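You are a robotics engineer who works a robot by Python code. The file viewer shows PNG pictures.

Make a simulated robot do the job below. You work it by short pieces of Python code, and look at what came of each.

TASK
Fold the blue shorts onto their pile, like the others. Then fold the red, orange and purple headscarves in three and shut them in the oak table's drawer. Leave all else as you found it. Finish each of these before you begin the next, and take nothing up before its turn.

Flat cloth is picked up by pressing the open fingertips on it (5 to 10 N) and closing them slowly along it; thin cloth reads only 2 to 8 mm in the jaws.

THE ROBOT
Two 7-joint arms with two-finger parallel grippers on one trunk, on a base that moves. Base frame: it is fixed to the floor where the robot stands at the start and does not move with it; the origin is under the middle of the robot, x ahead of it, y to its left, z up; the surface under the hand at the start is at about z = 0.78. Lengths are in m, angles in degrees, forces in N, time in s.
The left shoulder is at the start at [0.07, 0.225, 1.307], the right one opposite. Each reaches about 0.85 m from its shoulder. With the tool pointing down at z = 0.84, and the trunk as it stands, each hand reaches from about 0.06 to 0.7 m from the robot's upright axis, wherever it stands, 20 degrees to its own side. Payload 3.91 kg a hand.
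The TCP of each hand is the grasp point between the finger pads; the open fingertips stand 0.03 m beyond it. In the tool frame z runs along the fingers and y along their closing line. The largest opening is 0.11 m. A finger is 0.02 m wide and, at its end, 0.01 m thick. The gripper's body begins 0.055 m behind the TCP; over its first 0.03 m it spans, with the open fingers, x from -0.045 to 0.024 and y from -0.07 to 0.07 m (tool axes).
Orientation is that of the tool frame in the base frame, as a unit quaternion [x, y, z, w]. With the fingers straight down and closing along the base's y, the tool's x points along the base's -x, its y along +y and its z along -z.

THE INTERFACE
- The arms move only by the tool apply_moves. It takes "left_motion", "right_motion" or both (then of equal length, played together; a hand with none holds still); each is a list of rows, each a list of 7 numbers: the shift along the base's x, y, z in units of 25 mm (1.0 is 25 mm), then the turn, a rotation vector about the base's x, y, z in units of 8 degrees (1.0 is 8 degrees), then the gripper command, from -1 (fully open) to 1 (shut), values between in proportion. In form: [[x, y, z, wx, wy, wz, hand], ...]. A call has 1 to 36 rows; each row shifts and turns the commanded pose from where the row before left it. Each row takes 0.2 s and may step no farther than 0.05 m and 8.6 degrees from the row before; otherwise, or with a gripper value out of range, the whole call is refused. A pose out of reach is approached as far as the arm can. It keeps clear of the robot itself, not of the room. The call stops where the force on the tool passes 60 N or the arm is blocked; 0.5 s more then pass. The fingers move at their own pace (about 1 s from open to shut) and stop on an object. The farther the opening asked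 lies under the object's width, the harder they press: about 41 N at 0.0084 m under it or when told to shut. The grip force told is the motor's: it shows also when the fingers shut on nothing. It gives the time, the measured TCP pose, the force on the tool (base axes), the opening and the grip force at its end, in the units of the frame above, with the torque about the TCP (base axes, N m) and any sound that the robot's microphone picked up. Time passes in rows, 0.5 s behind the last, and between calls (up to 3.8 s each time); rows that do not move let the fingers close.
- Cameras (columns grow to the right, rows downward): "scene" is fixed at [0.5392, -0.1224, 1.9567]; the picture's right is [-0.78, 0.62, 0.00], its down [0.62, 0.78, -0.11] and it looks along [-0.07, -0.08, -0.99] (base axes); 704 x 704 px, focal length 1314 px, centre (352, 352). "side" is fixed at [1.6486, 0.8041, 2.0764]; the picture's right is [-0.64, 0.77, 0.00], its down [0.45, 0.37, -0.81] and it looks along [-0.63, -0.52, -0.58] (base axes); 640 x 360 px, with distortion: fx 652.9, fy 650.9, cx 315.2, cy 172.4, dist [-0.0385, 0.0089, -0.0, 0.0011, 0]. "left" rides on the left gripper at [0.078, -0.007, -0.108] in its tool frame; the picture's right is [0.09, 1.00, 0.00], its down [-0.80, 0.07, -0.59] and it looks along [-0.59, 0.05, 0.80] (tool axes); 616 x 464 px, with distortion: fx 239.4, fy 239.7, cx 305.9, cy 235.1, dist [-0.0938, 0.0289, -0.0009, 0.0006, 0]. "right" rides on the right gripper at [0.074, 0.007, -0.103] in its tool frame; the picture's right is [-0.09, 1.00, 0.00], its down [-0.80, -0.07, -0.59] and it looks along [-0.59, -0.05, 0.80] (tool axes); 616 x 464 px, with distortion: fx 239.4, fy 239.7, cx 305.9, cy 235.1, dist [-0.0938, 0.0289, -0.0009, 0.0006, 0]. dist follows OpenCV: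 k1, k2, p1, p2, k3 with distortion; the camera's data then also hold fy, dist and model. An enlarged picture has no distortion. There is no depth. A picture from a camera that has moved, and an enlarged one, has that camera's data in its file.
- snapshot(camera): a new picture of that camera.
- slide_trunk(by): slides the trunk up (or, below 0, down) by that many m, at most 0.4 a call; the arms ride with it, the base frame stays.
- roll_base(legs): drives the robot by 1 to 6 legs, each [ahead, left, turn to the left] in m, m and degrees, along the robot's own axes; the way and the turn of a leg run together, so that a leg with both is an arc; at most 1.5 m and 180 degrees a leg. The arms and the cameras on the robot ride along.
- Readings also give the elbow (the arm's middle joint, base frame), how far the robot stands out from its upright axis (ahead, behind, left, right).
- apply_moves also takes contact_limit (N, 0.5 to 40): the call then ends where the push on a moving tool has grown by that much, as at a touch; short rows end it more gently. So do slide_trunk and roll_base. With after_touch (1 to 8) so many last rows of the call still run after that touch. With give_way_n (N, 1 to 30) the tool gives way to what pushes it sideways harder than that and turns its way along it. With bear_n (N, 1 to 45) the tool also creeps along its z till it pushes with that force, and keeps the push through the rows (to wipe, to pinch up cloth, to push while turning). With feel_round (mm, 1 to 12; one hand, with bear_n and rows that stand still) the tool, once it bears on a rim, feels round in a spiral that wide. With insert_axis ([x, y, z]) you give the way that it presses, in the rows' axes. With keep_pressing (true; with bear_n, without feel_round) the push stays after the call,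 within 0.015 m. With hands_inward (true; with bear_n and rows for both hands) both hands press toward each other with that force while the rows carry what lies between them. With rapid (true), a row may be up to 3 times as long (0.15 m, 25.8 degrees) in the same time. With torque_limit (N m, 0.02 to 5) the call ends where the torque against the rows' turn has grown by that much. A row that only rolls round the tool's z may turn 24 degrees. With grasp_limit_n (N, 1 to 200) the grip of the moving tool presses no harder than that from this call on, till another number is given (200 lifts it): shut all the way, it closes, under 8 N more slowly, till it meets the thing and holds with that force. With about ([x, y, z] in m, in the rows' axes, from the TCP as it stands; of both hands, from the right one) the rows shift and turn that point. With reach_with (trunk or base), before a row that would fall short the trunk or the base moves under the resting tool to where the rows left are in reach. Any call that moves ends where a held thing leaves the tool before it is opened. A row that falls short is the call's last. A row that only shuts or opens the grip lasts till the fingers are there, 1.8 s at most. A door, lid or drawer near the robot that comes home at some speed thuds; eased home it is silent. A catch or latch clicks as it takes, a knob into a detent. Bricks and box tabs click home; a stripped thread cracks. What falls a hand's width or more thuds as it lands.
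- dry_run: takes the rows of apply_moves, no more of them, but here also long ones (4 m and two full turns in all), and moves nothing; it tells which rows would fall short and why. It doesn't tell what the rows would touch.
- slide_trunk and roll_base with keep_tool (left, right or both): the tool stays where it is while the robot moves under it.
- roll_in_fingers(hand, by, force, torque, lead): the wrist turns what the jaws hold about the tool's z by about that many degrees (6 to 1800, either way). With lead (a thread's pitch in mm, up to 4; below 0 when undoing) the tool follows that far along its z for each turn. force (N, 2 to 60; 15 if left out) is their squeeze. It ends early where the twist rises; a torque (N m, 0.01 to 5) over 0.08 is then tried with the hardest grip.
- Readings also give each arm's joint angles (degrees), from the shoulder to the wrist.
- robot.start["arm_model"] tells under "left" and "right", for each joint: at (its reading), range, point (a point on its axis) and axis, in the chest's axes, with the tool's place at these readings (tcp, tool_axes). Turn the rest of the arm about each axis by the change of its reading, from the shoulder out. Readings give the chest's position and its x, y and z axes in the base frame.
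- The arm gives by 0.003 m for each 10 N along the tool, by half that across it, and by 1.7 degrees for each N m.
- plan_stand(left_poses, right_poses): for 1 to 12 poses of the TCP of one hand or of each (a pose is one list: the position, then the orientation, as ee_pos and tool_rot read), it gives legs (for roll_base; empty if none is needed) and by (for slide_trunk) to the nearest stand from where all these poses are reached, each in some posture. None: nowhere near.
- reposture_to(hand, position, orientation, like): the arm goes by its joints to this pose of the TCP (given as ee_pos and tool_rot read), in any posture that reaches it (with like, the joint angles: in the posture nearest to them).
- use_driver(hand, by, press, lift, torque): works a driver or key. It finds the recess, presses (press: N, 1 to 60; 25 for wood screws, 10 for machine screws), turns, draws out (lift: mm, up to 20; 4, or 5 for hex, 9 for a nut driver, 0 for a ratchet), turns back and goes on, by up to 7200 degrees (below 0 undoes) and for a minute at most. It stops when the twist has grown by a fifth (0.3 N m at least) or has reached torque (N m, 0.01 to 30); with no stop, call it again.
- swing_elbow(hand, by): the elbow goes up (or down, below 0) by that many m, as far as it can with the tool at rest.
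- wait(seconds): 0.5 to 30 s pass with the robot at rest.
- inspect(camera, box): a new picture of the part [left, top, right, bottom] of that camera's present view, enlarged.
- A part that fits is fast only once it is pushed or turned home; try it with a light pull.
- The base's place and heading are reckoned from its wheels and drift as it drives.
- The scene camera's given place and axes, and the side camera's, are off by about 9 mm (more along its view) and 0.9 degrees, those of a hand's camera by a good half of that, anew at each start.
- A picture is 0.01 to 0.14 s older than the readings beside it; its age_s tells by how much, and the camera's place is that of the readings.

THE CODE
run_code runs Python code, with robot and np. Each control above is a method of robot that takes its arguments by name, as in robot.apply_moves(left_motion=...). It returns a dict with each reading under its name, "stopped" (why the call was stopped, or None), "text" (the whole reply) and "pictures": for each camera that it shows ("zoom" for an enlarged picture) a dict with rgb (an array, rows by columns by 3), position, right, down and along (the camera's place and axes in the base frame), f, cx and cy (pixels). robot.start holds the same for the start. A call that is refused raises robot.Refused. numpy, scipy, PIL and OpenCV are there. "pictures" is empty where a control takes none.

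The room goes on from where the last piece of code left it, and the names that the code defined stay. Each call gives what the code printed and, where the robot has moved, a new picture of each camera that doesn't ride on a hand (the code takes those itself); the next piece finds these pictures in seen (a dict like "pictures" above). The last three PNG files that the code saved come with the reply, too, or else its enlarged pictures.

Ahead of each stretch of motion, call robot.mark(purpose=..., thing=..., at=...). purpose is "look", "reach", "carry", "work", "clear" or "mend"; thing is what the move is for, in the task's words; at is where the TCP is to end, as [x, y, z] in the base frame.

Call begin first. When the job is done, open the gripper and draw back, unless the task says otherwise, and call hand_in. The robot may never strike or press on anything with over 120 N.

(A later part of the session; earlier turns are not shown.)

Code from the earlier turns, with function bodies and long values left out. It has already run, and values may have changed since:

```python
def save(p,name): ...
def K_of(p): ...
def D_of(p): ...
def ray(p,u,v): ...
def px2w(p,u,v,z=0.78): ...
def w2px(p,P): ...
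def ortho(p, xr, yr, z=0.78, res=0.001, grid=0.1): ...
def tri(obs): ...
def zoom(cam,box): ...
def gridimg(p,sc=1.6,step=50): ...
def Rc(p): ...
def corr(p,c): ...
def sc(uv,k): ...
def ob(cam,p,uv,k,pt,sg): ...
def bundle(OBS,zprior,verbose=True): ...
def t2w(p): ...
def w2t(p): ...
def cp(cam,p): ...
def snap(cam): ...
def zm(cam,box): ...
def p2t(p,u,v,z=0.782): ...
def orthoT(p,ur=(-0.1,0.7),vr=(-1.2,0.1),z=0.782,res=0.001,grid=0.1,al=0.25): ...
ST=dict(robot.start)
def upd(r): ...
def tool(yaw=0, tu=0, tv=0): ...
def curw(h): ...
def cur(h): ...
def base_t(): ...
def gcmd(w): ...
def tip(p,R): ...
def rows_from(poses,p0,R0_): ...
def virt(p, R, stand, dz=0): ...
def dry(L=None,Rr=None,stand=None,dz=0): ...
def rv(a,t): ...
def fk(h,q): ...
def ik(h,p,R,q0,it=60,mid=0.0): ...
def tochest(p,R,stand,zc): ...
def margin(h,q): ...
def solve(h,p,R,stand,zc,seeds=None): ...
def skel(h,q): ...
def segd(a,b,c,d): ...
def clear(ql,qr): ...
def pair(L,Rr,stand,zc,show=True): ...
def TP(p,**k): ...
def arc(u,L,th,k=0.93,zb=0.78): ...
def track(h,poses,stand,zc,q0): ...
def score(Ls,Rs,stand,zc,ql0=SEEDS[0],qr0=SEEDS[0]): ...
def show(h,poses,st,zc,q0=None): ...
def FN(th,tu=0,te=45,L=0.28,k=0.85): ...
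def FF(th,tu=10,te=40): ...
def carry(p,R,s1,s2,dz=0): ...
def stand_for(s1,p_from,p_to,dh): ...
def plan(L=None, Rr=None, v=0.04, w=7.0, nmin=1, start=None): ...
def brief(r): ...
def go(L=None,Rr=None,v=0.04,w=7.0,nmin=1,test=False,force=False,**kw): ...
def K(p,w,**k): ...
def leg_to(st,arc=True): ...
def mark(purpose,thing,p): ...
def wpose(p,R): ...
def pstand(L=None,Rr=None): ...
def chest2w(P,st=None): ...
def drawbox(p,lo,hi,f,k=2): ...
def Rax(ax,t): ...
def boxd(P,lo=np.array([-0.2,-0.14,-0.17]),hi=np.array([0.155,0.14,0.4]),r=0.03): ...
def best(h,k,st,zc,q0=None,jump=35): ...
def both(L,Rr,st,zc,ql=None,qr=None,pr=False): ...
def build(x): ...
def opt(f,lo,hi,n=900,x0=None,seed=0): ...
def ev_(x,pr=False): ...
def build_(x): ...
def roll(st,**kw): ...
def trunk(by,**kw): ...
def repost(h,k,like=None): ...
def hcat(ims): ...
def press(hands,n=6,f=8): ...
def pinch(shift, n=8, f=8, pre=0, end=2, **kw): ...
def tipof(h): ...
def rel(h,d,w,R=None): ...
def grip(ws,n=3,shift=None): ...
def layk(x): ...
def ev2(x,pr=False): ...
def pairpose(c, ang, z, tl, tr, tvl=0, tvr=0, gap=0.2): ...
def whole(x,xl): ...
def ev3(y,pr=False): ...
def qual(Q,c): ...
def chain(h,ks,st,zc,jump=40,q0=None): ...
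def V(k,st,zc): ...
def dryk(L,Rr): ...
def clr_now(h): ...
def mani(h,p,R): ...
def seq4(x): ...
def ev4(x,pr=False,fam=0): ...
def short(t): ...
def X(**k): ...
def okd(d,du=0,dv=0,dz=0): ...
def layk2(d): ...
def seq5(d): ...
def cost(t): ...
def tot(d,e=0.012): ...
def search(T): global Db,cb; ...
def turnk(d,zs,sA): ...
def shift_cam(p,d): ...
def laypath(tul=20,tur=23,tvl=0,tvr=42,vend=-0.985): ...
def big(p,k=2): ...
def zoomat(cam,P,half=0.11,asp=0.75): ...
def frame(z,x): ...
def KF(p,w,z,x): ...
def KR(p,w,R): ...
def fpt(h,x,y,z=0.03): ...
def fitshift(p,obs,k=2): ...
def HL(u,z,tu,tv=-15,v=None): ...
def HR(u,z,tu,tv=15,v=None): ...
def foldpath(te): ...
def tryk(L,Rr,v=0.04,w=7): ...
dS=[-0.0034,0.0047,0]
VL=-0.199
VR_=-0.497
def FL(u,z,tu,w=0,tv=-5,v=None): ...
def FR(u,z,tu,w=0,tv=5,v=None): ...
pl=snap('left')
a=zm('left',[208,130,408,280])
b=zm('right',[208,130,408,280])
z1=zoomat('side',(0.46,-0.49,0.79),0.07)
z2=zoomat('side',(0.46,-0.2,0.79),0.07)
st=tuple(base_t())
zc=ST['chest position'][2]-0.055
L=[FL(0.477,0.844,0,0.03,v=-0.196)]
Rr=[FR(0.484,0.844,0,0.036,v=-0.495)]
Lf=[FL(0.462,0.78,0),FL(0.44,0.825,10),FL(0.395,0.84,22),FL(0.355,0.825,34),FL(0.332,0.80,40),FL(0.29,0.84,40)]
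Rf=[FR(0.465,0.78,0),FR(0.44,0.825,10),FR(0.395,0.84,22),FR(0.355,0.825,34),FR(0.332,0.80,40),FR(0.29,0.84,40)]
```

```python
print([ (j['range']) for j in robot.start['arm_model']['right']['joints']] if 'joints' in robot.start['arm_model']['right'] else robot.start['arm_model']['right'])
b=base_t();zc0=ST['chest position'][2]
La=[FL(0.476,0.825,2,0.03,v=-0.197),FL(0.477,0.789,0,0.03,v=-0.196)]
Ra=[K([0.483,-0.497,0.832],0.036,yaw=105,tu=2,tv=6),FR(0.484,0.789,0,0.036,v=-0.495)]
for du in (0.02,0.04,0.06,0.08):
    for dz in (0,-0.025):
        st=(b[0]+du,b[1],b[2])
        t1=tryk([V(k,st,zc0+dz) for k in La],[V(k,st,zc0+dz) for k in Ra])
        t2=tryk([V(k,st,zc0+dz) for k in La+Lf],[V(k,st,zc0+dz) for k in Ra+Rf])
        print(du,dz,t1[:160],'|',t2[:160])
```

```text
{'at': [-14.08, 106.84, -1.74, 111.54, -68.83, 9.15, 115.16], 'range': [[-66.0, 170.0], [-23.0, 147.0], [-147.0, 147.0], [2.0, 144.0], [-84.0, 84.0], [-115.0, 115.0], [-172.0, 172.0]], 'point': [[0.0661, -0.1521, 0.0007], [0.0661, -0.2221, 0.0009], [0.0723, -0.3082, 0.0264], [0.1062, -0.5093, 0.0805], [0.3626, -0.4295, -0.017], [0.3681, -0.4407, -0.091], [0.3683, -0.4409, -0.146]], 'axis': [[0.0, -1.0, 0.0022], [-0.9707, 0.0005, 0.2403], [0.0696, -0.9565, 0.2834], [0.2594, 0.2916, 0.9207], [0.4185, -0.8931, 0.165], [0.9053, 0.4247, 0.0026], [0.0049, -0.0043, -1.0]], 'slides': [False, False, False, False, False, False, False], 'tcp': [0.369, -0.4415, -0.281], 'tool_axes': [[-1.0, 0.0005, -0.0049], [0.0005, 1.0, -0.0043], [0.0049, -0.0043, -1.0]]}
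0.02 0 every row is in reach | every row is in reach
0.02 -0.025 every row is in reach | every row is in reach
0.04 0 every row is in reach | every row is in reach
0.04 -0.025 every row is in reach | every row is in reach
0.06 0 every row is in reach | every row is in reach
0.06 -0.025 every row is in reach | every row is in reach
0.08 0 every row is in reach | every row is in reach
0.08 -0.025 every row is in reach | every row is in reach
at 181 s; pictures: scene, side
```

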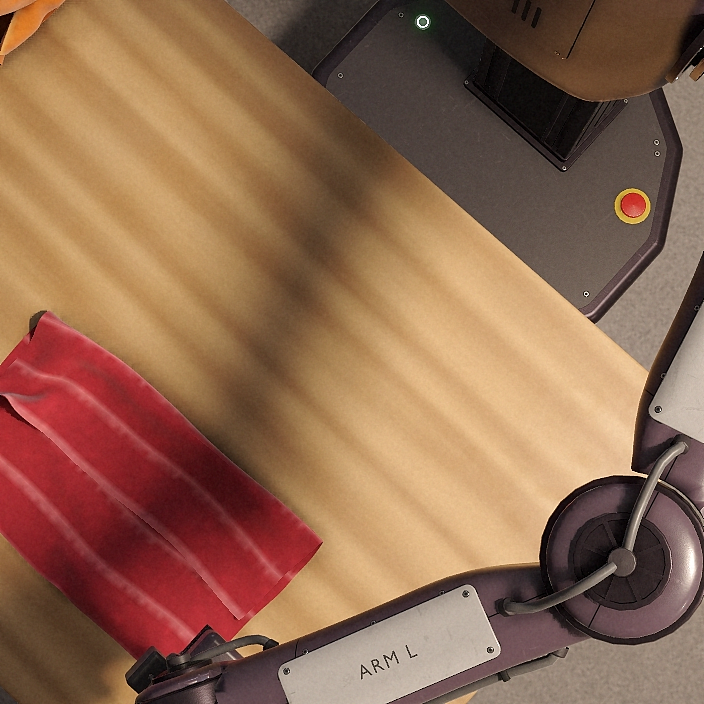

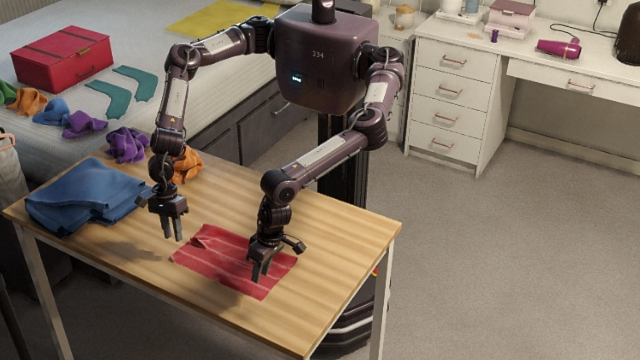

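```python
mark('reach','red headscarf',(0.48,-0.497,0.82))
roll((b[0]+0.04,b[1],b[2]))
r=go(La,Ra)
pl=snap('left'); pr=snap('right')
a=zm('left',[208,130,408,280]); b_=zm('right',[208,130,408,280])
save(np.concatenate([a['rgb'],b_['rgb']],1),'a.png')
z1=zoomat('side',(0.46,-0.49,0.79),0.07)
z2=zoomat('side',(0.46,-0.2,0.79),0.07)
save(np.concatenate([z1['rgb'],z2['rgb']],1),'b.png')
```

```text
t 182.2 stopped: None
  left tip [ 0.5068 -0.1998  0.8448] z [ 0.14 -0.17 -0.98] y [0.99 0.01 0.14] F [0.2, 0.3, 2.3] w 0.0307 gf 0.1 q [84.4, 20.7, -101.0, 48.2, -64.7, 9.3, 29.5]
  right tip [ 0.5052 -0.4972  0.8447] z [ 0.13  0.18 -0.98] y [ 0.02 -0.98 -0.18] F [1.8, -0.1, -0.7] w 0.0304 gf 0.0 q [93.7, 16.2, -123.9, 54.8, -50.2, 22.7, -42.5]
  base [-0.156 -0.364 -0.075] chest z 1.2316
t 186.5 stopped: None
  left tip [ 0.4772 -0.1968  0.7892] z [ 0.   -0.09 -1.  ] y [ 1. -0.  0.] F [2.4, -0.2, 2.0] w 0.0307 gf 0.1 q [79.7, 10.6, -106.2, 33.2, -68.8, 13.6, 25.9]
  right tip [ 0.4875 -0.4944  0.7887] z [-0.    0.09 -1.  ] y [-1. -0.  0.] F [0.3, 0.8, -0.3] w 0.0364 gf 0.3 q [78.8, -0.8, -113.9, 18.9, -68.4, 22.5, 26.0]
  base [-0.156 -0.364 -0.075] chest z 1.231
   left joints allow a turn about the tool's z of : [230.0, -170.0]
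   right joints allow a turn about the tool's z of : [150.0, -230.0]
at 187 s; pictures: scene, side, a.png, b.png
```

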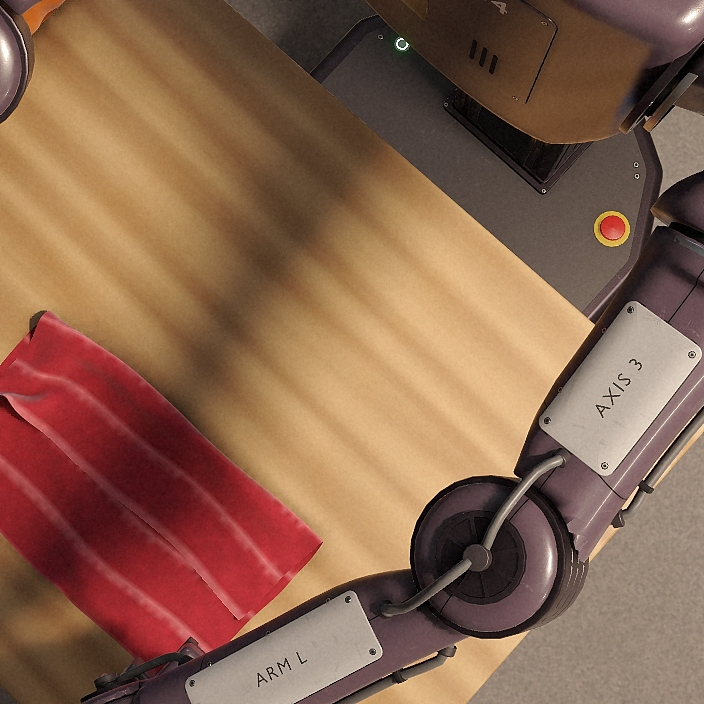

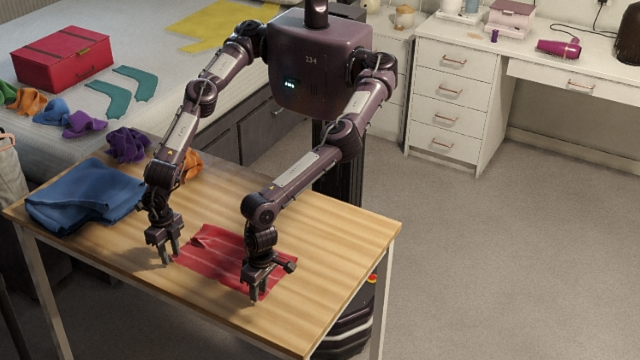

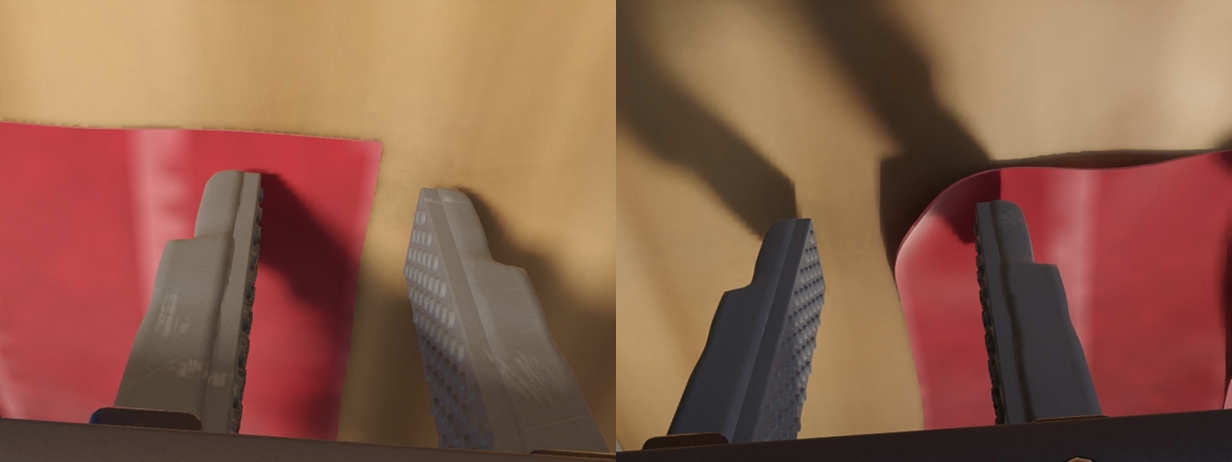

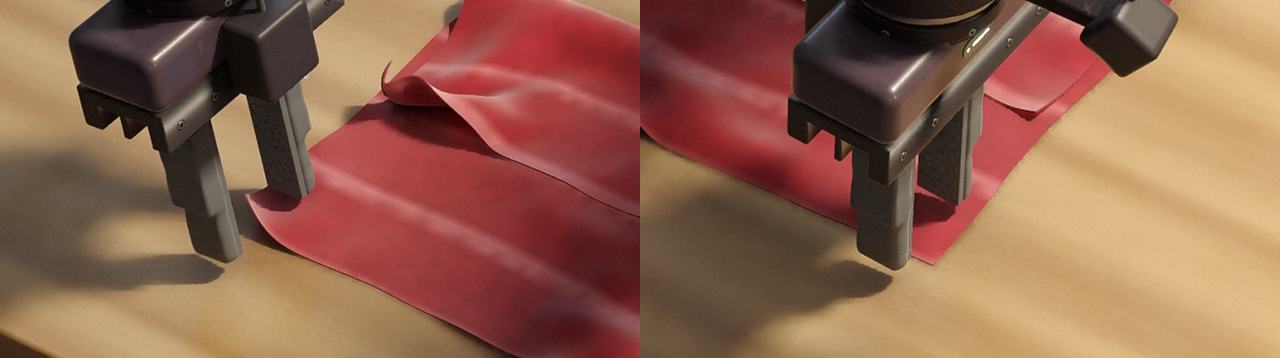

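```python
mark('reach','red headscarf',(0.467,-0.495,0.812))
r=pinch({'left':[-0.014,0,0],'right':[-0.016,0,0]},n=5,pre=5,end=2,f=8)
a=zm('left',[208,130,408,280]); b_=zm('right',[208,130,408,280])
save(np.concatenate([a['rgb'],b_['rgb']],1),'a.png')
z1=zoomat('side',(0.46,-0.49,0.79),0.07)
z2=zoomat('side',(0.46,-0.2,0.79),0.07)
save(np.concatenate([z1['rgb'],z2['rgb']],1),'b.png')
```

```text
t 189.2 stopped: None
  left tip [ 0.4614 -0.197   0.7816] z [ 0.   -0.09 -1.  ] y [ 1. -0.  0.] F [1.0, 0.9, 6.6] w 0.0 gf 31.3 q [78.9, 14.9, -104.0, 41.2, -68.1, 9.6, 28.6]
  right tip [ 0.4701 -0.4933  0.782 ] z [ 0.    0.08 -1.  ] y [-1.  0. -0.] F [2.4, 1.4, 5.9] w 0.0016 gf 41.1 q [78.7, 7.5, -105.4, 33.5, -68.5, 11.4, 29.5]
  base [-0.156 -0.364 -0.075] chest z 1.2311
   left_mean force : [1.75, 0.37, 3.58]
   right_mean force : [2.39, 1.16, 6.75]
   left joints allow a turn about the tool's z of : [230.0, -170.0]
   right joints allow a turn about the tool's z of : [170.0, -230.0]
at 189 s; pictures: scene, side, a.png, b.png
```

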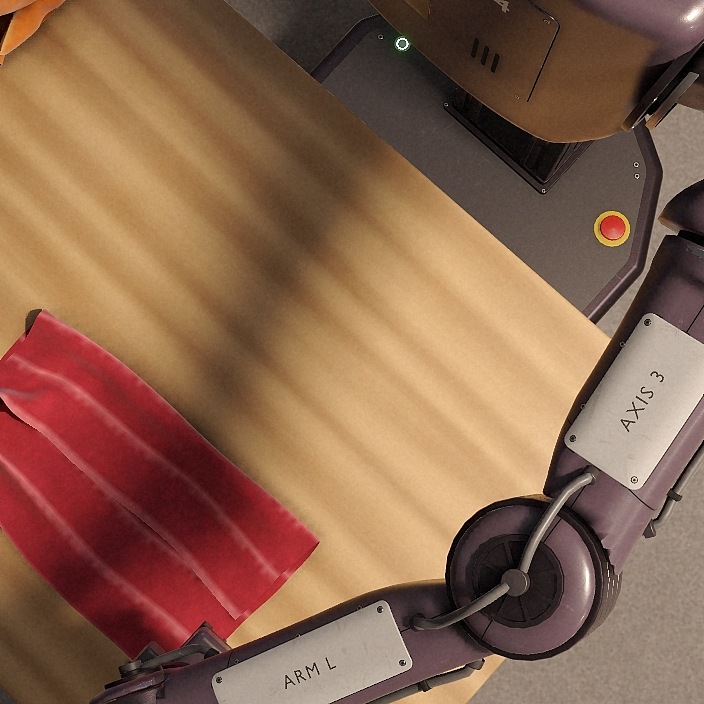

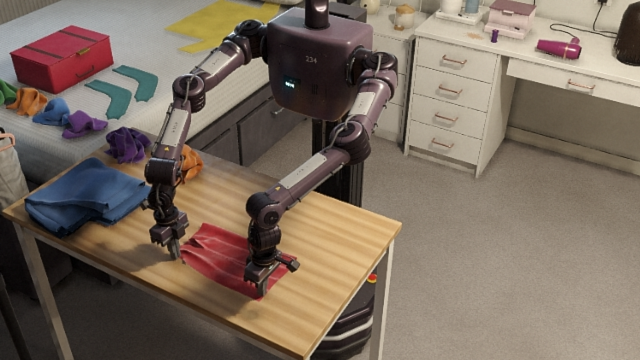

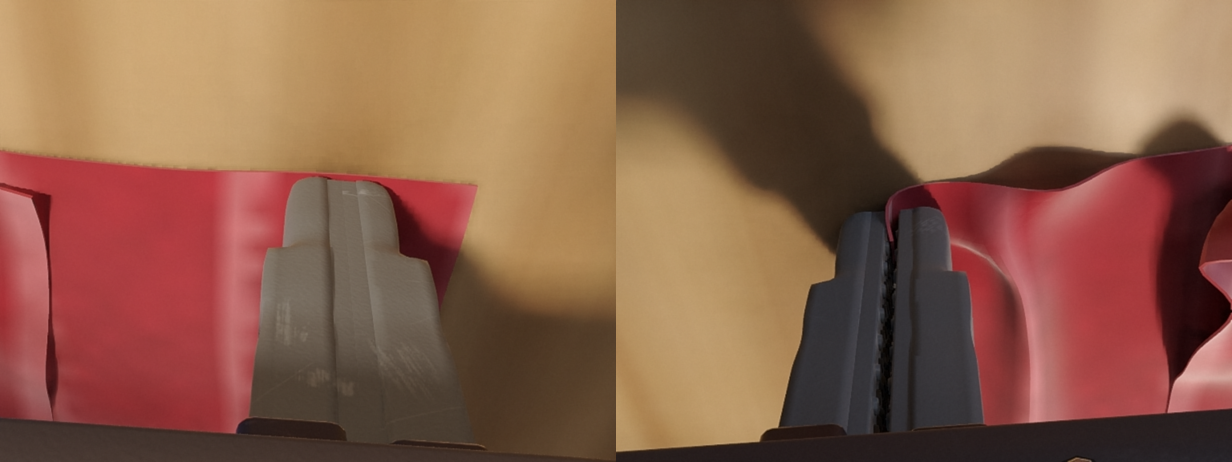

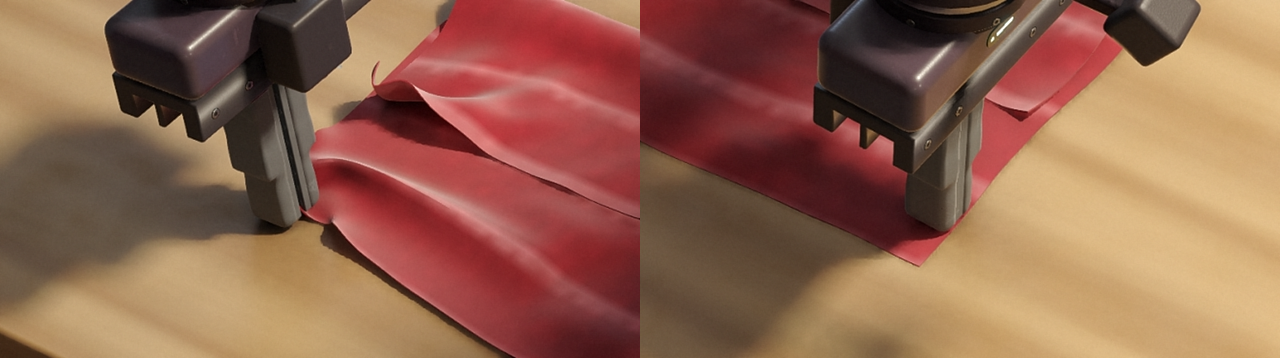

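```python
pl=snap('left')
print('corner',p2t(a,478,184,0.782).round(4),p2t(a,447,290,0.782).round(4))
mark('mend','red headscarf',(0.458,-0.198,0.812))
r=go([FL(0.463,0.792,0,0.012,v=-0.198),FL(0.465,0.790,0,0.028,v=-0.2),FL(0.465,0.7865,0,0.028,v=-0.2)],None,nmin=5)
r=pinch({'left':[-0.010,0,0]},n=5,pre=7,end=2,f=8)
a=zm('left',[208,130,408,280])
z2=zoomat('side',(0.46,-0.2,0.79),0.07)
save(a['rgb'],'a.png');save(z2['rgb'],'b.png')
```

```text
corner [ 0.4884 -0.1844  0.782 ] [ 0.4882 -0.2113  0.782 ]
t 191.1 stopped: None
  left tip [ 0.4669 -0.2003  0.7846] z [-0.   -0.09 -1.  ] y [ 1.  0. -0.] F [-0.5, 0.3, 2.6] w 0.0283 gf 0.0 q [79.1, 13.1, -104.2, 38.4, -68.5, 10.6, 28.1]
  right tip [ 0.4701 -0.4933  0.782 ] z [ 0.    0.08 -1.  ] y [-1.  0. -0.] F [1.8, 1.7, 6.9] w 0.0016 gf 40.7 q [78.7, 7.5, -105.4, 33.6, -68.6, 11.4, 29.5]
  base [-0.156 -0.364 -0.075] chest z 1.231
   left joints allow a turn about the tool's z of : [230.0, -170.0]
t 194.1 stopped: None
  left tip [ 0.4573 -0.2013  0.7816] z [ 0.   -0.09 -1.  ] y [1. 0. 0.] F [3.9, 1.5, 8.1] w 0.0 gf 0.6 q [78.7, 15.9, -103.0, 43.9, -68.1, 7.8, 30.1]
  right tip [ 0.4696 -0.4934  0.782 ] z [ 0.    0.08 -1.  ] y [-1.  0. -0.] F [1.7, 1.4, 6.5] w 0.0016 gf 41.7 q [78.7, 7.4, -105.5, 33.4, -68.6, 11.5, 29.5]
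  base [-0.156 -0.364 -0.075] chest z 1.231
   left_mean force : [3.84, 1.11, 7.79]
   right_mean force : [1.82, 1.48, 6.57]
   left joints allow a turn about the tool's z of : [230.0, -160.0]
at 194 s; pictures: scene, side, a.png, b.png
```

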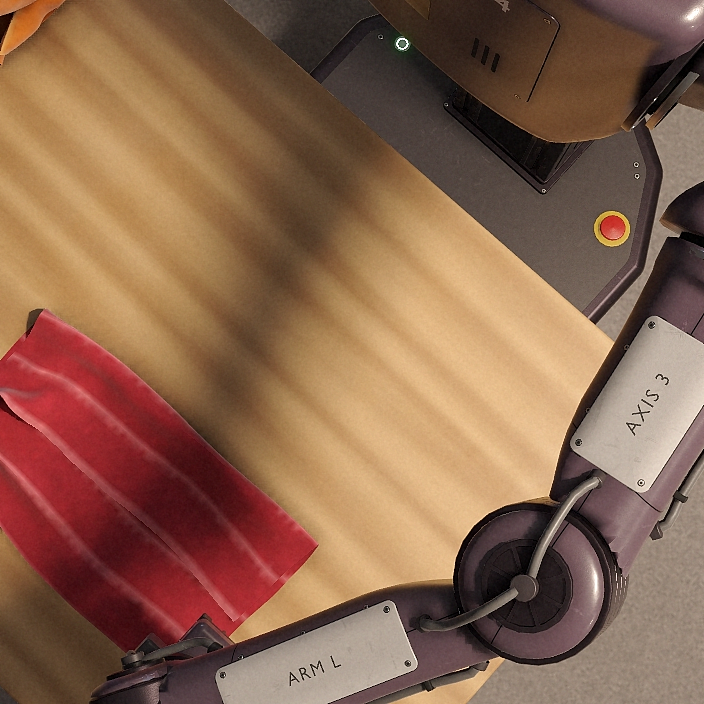

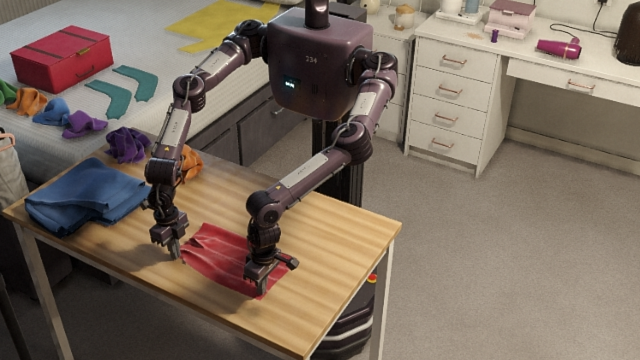

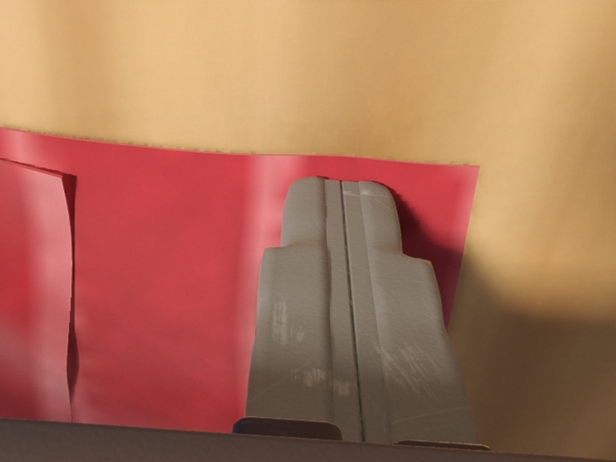

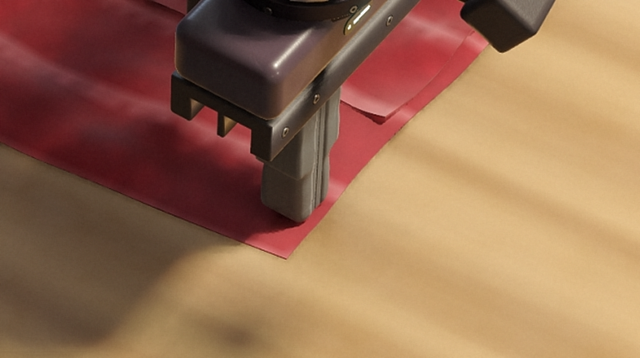

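```python
c=p2t(a,479,166,0.782);print('corner',c.round(4),p2t(a,452,318,0.782).round(4),'flap',p2t(a,75,178,0.786).round(4))
ue=c[0]; vv=c[1]-0.022
mark('mend','red headscarf',(ue-0.048,vv,0.812))
r=go([FL(ue-0.028,0.793,0,0.02,tv=-2,v=vv+0.003),FL(ue-0.028,0.791,0,0.048,tv=0,v=vv),FL(ue-0.028,0.7865,0,0.048,tv=0,v=vv)],None,nmin=6)
r=pinch({'left':[-0.018,0,0]},n=9,pre=6,end=2,f=10)
a=zm('left',[208,130,408,280])
z2=zoomat('side',(0.46,-0.2,0.79),0.07)
save(a['rgb'],'a.png');save(z2['rgb'],'b.png')
```

```text
corner [ 0.4836 -0.1848  0.782 ] [ 0.4873 -0.2235  0.782 ] flap [ 0.4066 -0.1924  0.786 ]
t 195.6 stopped: None
  left tip [ 0.4542 -0.2061  0.7834] z [-0. -0. -1.] y [ 1.  0. -0.] F [1.7, -0.1, 2.5] w 0.0473 gf 0.1 q [79.5, 12.4, -104.6, 42.5, -70.7, 5.2, 32.2]
  right tip [ 0.4697 -0.4933  0.782 ] z [-0.    0.08 -1.  ] y [-1.  0.  0.] F [1.5, 1.3, 6.5] w 0.0016 gf 41.1 q [78.7, 7.5, -105.4, 33.6, -68.6, 11.4, 29.5]
  base [-0.156 -0.364 -0.075] chest z 1.231
   left joints allow a turn about the tool's z of : [230.0, -160.0]
t 199.4 stopped: None
  left tip [ 0.4378 -0.2063  0.7809] z [ 0. -0. -1.] y [1. 0. 0.] F [4.4, 0.3, 10.8] w 0.0021 gf 32.9 q [79.0, 16.6, -103.0, 50.7, -70.4, 1.7, 35.6]
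  right tip [ 0.4696 -0.4935  0.782 ] z [ 0.    0.08 -1.  ] y [-1.  0. -0.] F [2.2, 2.2, 6.4] w 0.0016 gf 41.5 q [78.6, 7.4, -105.5, 33.3, -68.5, 11.5, 29.4]
  base [-0.156 -0.364 -0.075] chest z 1.2311
   left_mean force : [4.44, 0.29, 9.9]
   right_mean force : [2.15, 2.03, 6.39]
   left joints allow a turn about the tool's z of : [230.0, -150.0]
at 199 s; pictures: scene, side, a.png, b.png
```

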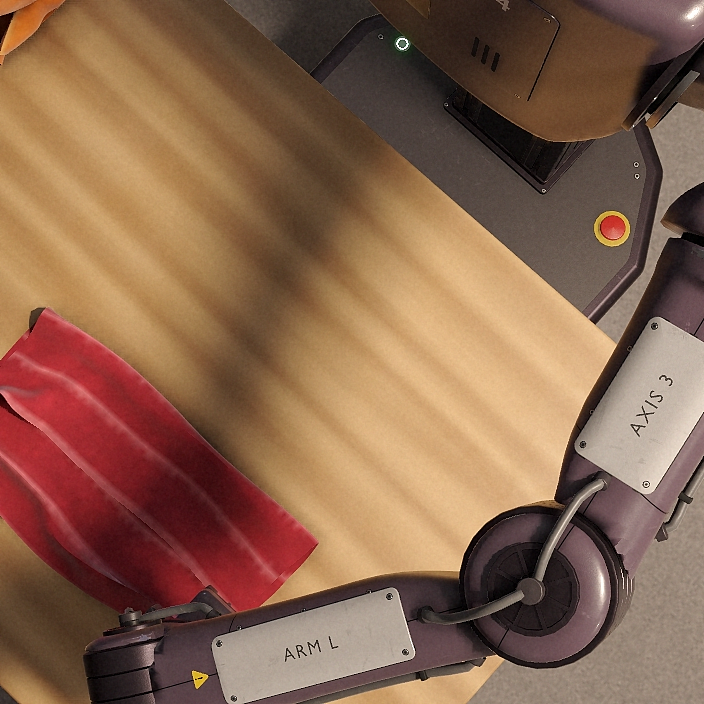

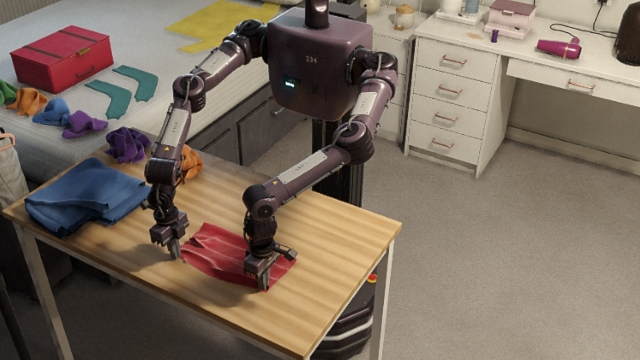

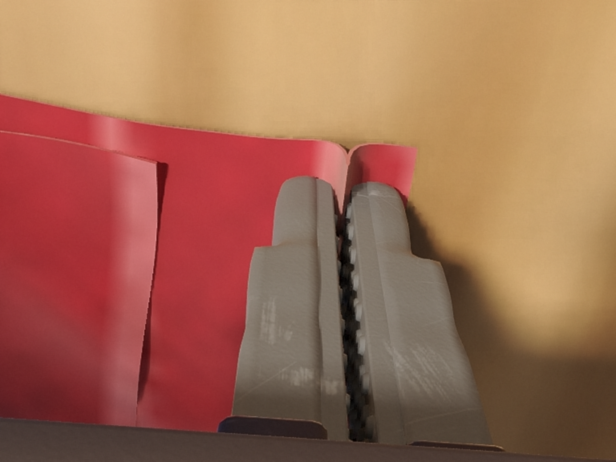

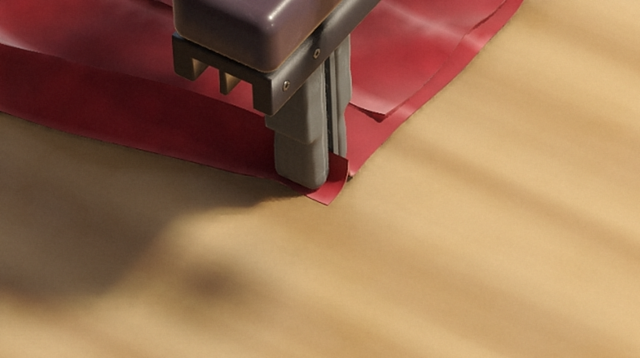

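```python
VL=-0.2055;VR_=-0.4955
mark('work','red headscarf',(0.31,-0.4955,0.825))
Lf=[FL(0.433,0.812,6,tv=0),FL(0.408,0.833,18,tv=0),FL(0.38,0.826,30,tv=0),FL(0.364,0.803,38,tv=0)]
Rf=[FR(0.455,0.825,8,tv=3),FR(0.405,0.856,20,tv=2),FR(0.352,0.84,32,tv=0),FR(0.328,0.808,40,tv=0)]
r=go(Lf,Rf,v=0.014,w=4)
a=zm('left',[158,90,458,315]); b_=zm('right',[158,90,458,315])
save(np.concatenate([a['rgb'],b_['rgb']],1),'a.png')
z1=zoomat('side',(0.36,-0.35,0.8),0.2)
save(big(z1,2) if False else z1['rgb'],'b.png')
```

```text
t 204.2 stopped: None
  left tip [ 0.363  -0.2061  0.7978] z [ 0.61 -0.   -0.79] y [ 0.79 -0.    0.61] F [0.8, -2.9, 3.1] w 0.0021 gf 32.5 q [75.9, 46.5, -112.3, 109.5, -33.2, -49.6, 42.4]
  right tip [ 0.3272 -0.4965  0.8036] z [ 0.64 -0.   -0.77] y [-0.77 -0.   -0.64] F [0.2, -0.1, 0.4] w 0.0016 gf 41.0 q [76.2, 44.2, -115.3, 115.6, -34.2, -58.3, 48.7]
  base [-0.156 -0.364 -0.075] chest z 1.2303
   left joints allow a turn about the tool's z of : [240.0, -280.0]
   right joints allow a turn about the tool's z of : [280.0, -250.0]
at 204 s; pictures: scene, side, a.png, b.png
```

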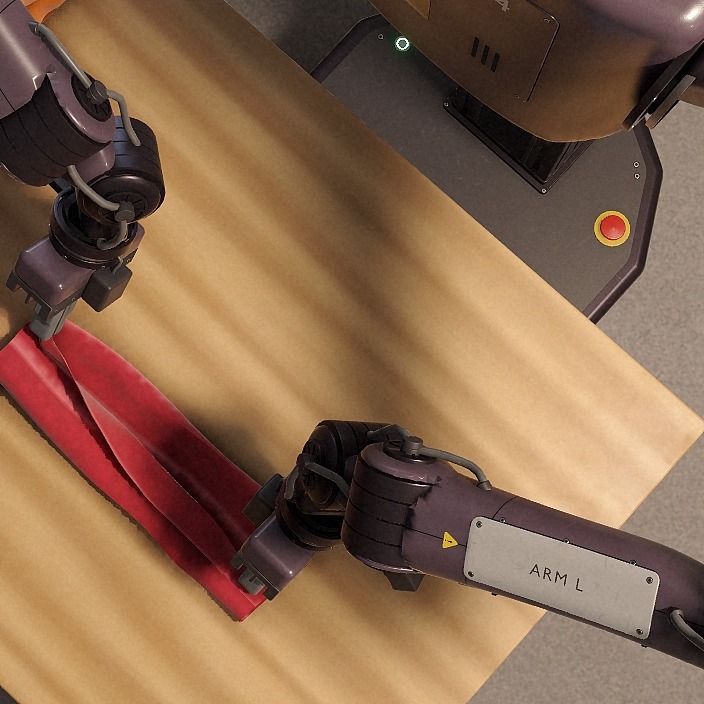

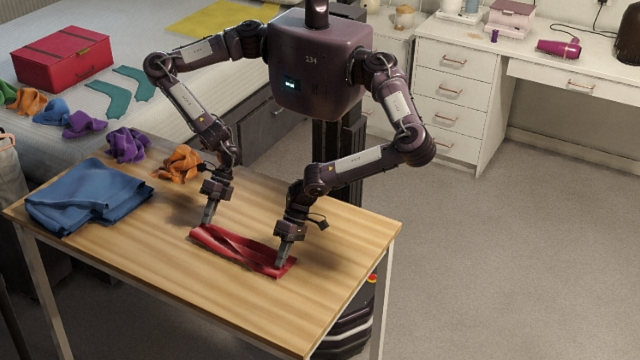

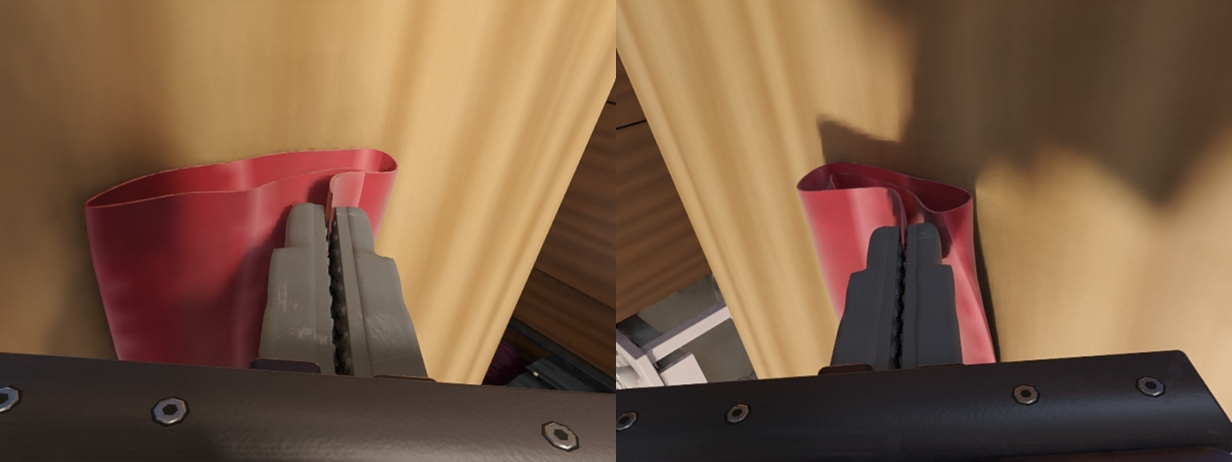

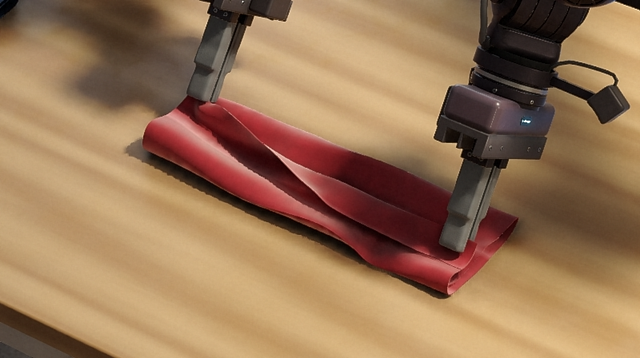

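```python
ps=shift_cam(snap('scene'),dS)
z0=zm('scene',[0,300,340,640])
save(orthoT(shift_cam(z0,dS),(0.26,0.46),(-0.55,-0.15),0.79,0.0004,0.05),'a.png')
z1=zoomat('side',(0.37,-0.27,0.8),0.12)
save(z1['rgb'],'b.png')
```

```text
at 204 s; pictures: a.png, b.png
```

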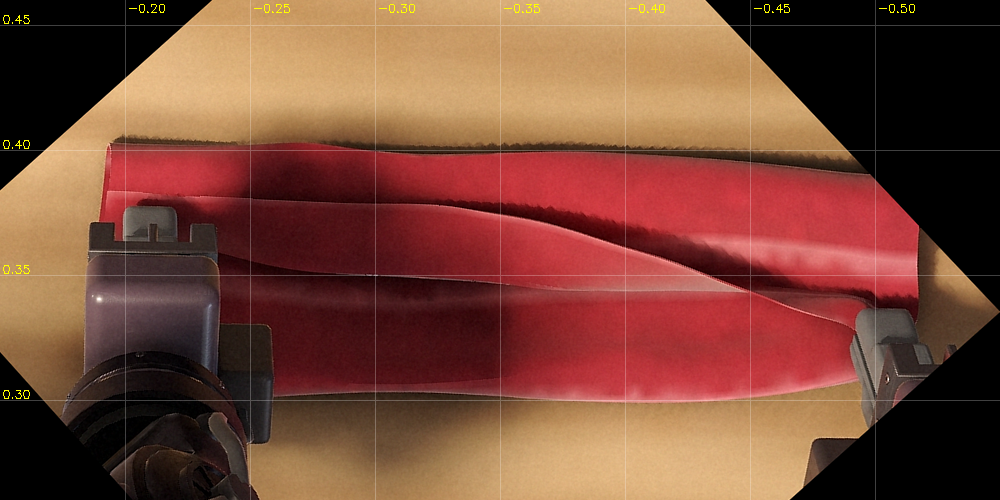

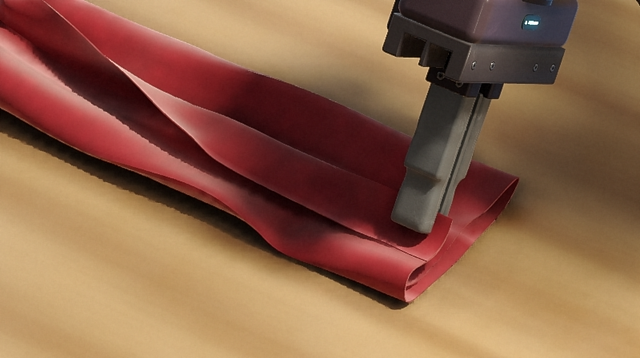

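```python
mark('clear','red headscarf',(0.33,-0.215,0.865))
r=go([FL(0.363,0.811,38,0.022,tv=0),FL(0.358,0.815,36,0.026,tv=0),FL(0.345,0.84,28,0.026,tv=-4,v=-0.21)],None,v=0.012,w=4,nmin=7)
z0=zm('scene',[0,300,340,640])
save(orthoT(shift_cam(z0,dS),(0.26,0.46),(-0.55,-0.15),0.79,0.0004,0.05),'a.png')
z1=zoomat('side',(0.36,-0.33,0.8),0.17)
save(z1['rgb'],'b.png')
a=zm('left',[158,120,458,345]);save(a['rgb'],'c.png')
```

```text
t 205.8 stopped: None
  left tip [ 0.3449 -0.2096  0.8405] z [ 0.47 -0.07 -0.88] y [0.88 0.02 0.47] F [1.8, -2.1, 1.1] w 0.026 gf 0.0 q [79.2, 49.9, -102.6, 113.7, -53.0, -36.8, 53.2]
  right tip [ 0.3268 -0.4962  0.8036] z [ 0.64 -0.   -0.77] y [-0.77 -0.   -0.64] F [0.1, -0.2, 0.5] w 0.0016 gf 40.7 q [76.2, 44.2, -115.4, 115.6, -34.2, -58.3, 48.7]
  base [-0.156 -0.364 -0.075] chest z 1.2303
   left joints allow a turn about the tool's z of : [240.0, -130.0]
at 206 s; pictures: scene, side, a.png, b.png, c.png
```

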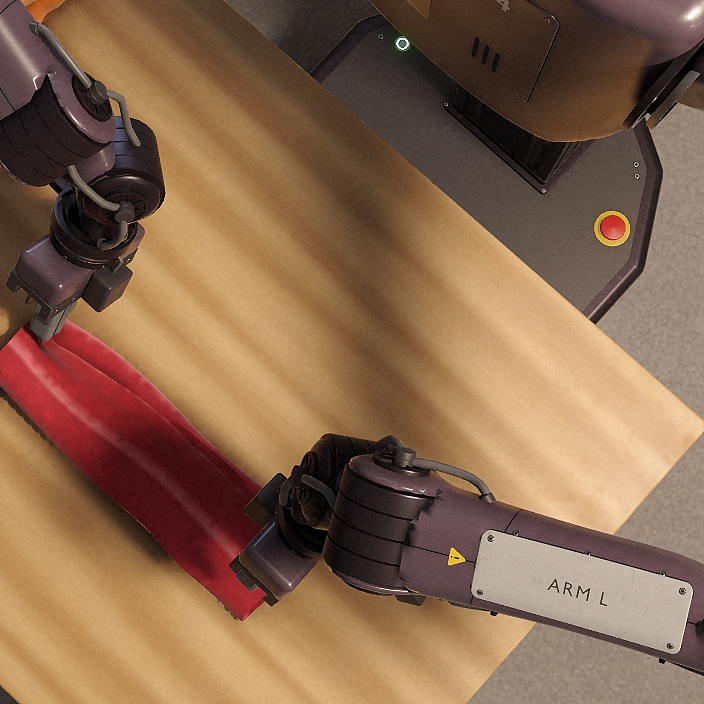

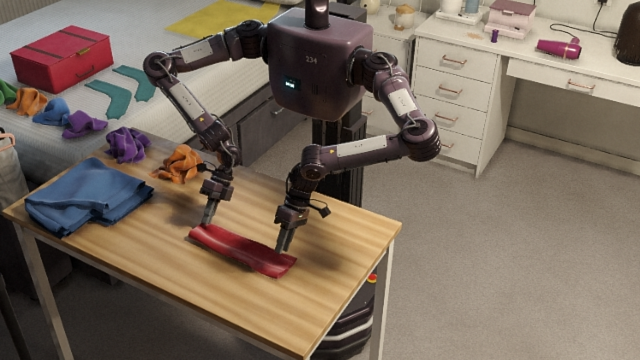

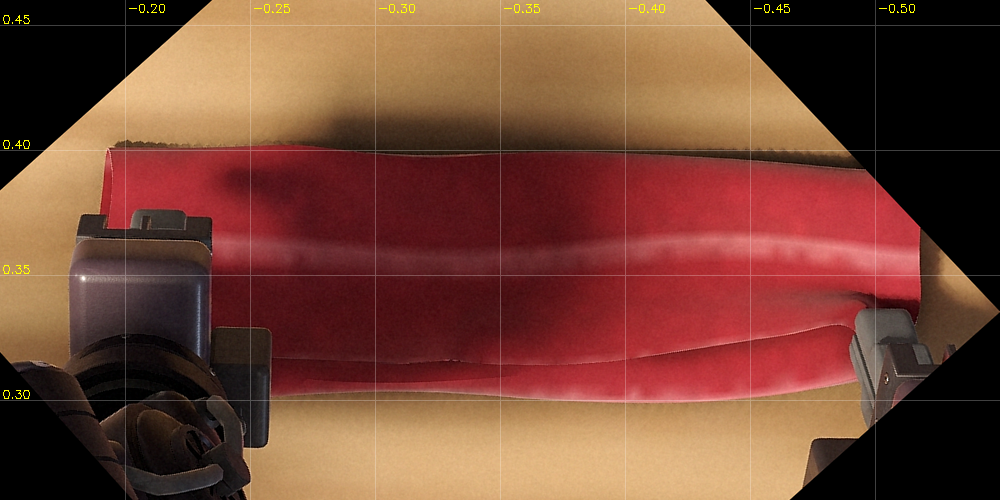

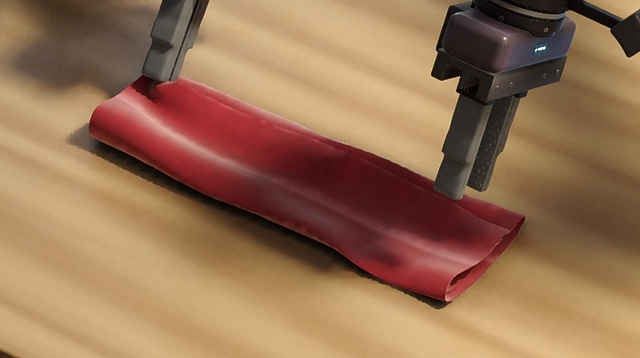

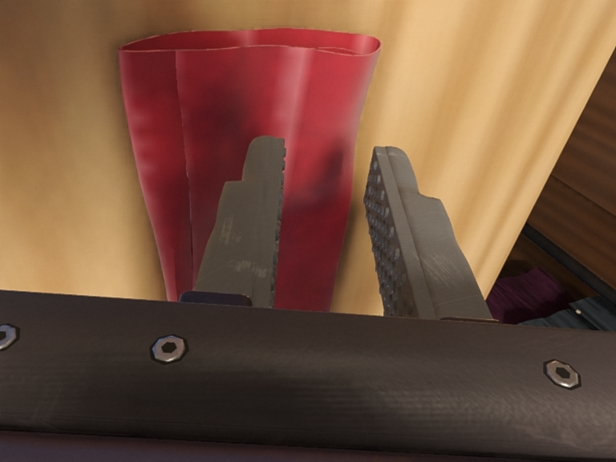

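```python
mark('clear','red headscarf',(0.28,-0.5,0.89))
r=go(None,[FR(0.327,0.813,40,0.022,tv=0),FR(0.318,0.817,40,0.026,tv=0),FR(0.295,0.835,42,0.03,tv=0),FR(0.275,0.865,46,0.032,tv=0)],v=0.02,w=4,nmin=7)
z0=zm('scene',[0,300,340,640])
save(orthoT(shift_cam(z0,dS),(0.26,0.46),(-0.55,-0.15),0.79,0.0004,0.05),'a.png')
z1=zoomat('side',(0.36,-0.36,0.8),0.18)
save(z1['rgb'],'b.png')
def DH(u,z,tu,w=0.032,v=-0.80,tv=0,yaw=90): return K([u,v,z],w,yaw=yaw,tu=tu,tv=tv)
zc0=ST['chest position'][2]
for st in [(-0.40,-0.42,0),(-0.45,-0.5,0),(-0.5,-0.5,0),(-0.55,-0.55,0),(-0.35,-0.40,-25),(-0.42,-0.42,-25),(-0.3,-0.38,-40)]:
    for tu in (55,70):
        ks=[DH(-0.08,0.83,50,v=-0.72),DH(-0.09,0.76,tu),DH(-0.022,0.708,tu),DH(-0.17,0.708,tu),DH(-0.36,0.708,tu)]
        print(st,tu,tryk(None,[V(k,st,zc0) for k in ks],v=0.048,w=8)[:230])
```

```text
t 207.8 stopped: None
  left tip [ 0.3451 -0.2094  0.8398] z [ 0.47 -0.07 -0.88] y [0.88 0.02 0.47] F [1.0, -0.6, 3.1] w 0.026 gf 0.1 q [79.1, 49.8, -102.7, 113.6, -52.8, -36.9, 53.0]
  right tip [ 0.2758 -0.4956  0.8659] z [ 0.72  0.   -0.69] y [-0.69  0.   -0.72] F [0.6, -1.1, -1.1] w 0.0304 gf 0.0 q [75.1, 50.3, -111.7, 131.6, -41.0, -72.4, 53.9]
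  base [-0.156 -0.364 -0.075] chest z 1.2308
   right joints allow a turn about the tool's z of : [290.0, -290.0]
(-0.4, -0.42, 0) 55 every row is in reach
(-0.4, -0.42, 0) 70 every row is in reach
(-0.45, -0.5, 0) 55 every row is in reach
(-0.45, -0.5, 0) 70 every row is in reach
(-0.5, -0.5, 0) 55 every row is in reach
(-0.5, -0.5, 0) 70 every row is in reach
(-0.55, -0.55, 0) 55 every row is in reach
(-0.55, -0.55, 0) 70 every row is in reach
(-0.35, -0.4, -25) 55 every row is in reach
(-0.35, -0.4, -25) 70 every row is in reach
(-0.42, -0.42, -25) 55 every row is in reach
(-0.42, -0.42, -25) 70 every row is in reach
(-0.3, -0.38, -40) 55 every row is in reach
(-0.3, -0.38, -40) 70 every row is in reach
at 208 s; pictures: scene, side, a.png, b.png
```

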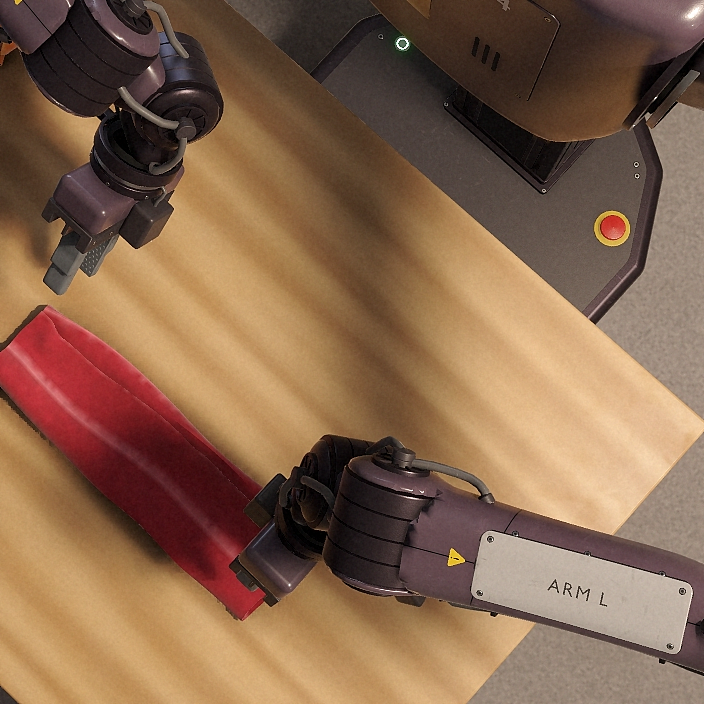

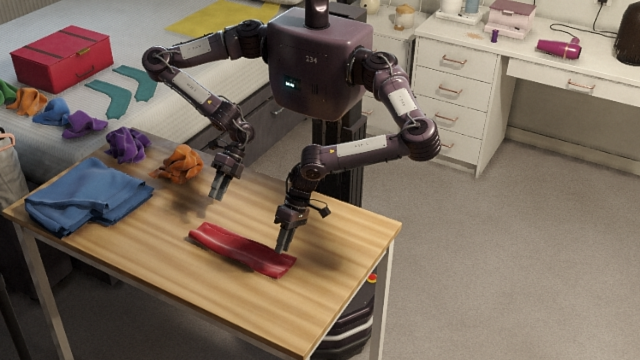

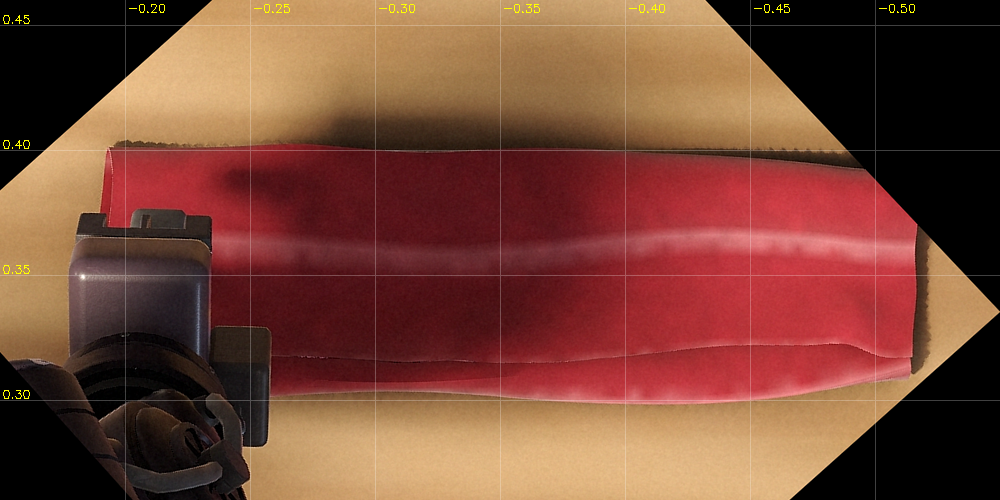

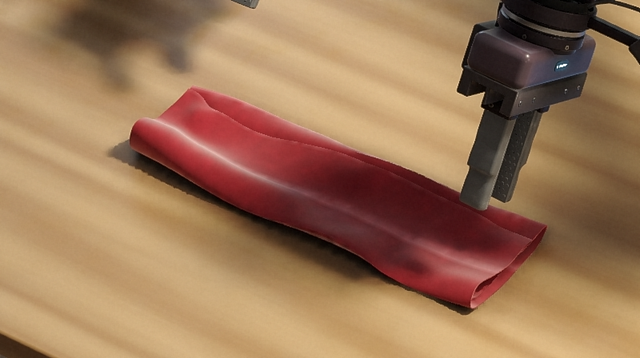

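```python
mark('reach',"oak table's drawer",(-0.13,-0.80,0.785))
roll((-0.43,-0.46,0))
r=go(None,[DH(-0.07,0.84,52,v=-0.70),DH(-0.11,0.775,62,v=-0.80)])
pr1=snap('right');save(pr1['rgb'],'a.png')
b1=zm('right',[158,60,458,285]);save(b1['rgb'],'b.png')
```

```text
t 210.4 stopped: None
  left tip [ 0.0721 -0.3057  0.8403] z [ 0.47 -0.06 -0.88] y [0.88 0.02 0.47] F [1.7, -0.9, 2.8] w 0.026 gf 0.0 q [79.2, 49.7, -102.6, 113.4, -53.2, -36.5, 53.2]
  right tip [ 0.0034 -0.5921  0.8656] z [ 0.72  0.   -0.69] y [-0.69  0.   -0.72] F [2.4, -0.5, -1.2] w 0.0304 gf 0.1 q [75.2, 50.3, -111.9, 131.6, -40.9, -72.3, 53.9]
  base [-0.429 -0.46   0.025] chest z 1.2308
t 215.0 stopped: None
  left tip [ 0.0717 -0.3062  0.8404] z [ 0.47 -0.06 -0.88] y [0.88 0.02 0.47] F [0.7, -0.9, 2.7] w 0.026 gf 0.1 q [79.2, 49.6, -102.6, 113.2, -53.2, -36.4, 53.2]
  right tip [-0.1109 -0.8     0.7752] z [ 0.88 -0.   -0.47] y [-0.47  0.   -0.88] F [-0.1, 0.9, 0.2] w 0.0304 gf 0.0 q [-9.7, 76.3, -82.7, 114.2, 68.7, -14.3, -35.1]
  base [-0.429 -0.46   0.025] chest z 1.2306
   right joints allow a turn about the tool's z of : [210.0, -130.0]
at 215 s; pictures: scene, side, a.png, b.png
```

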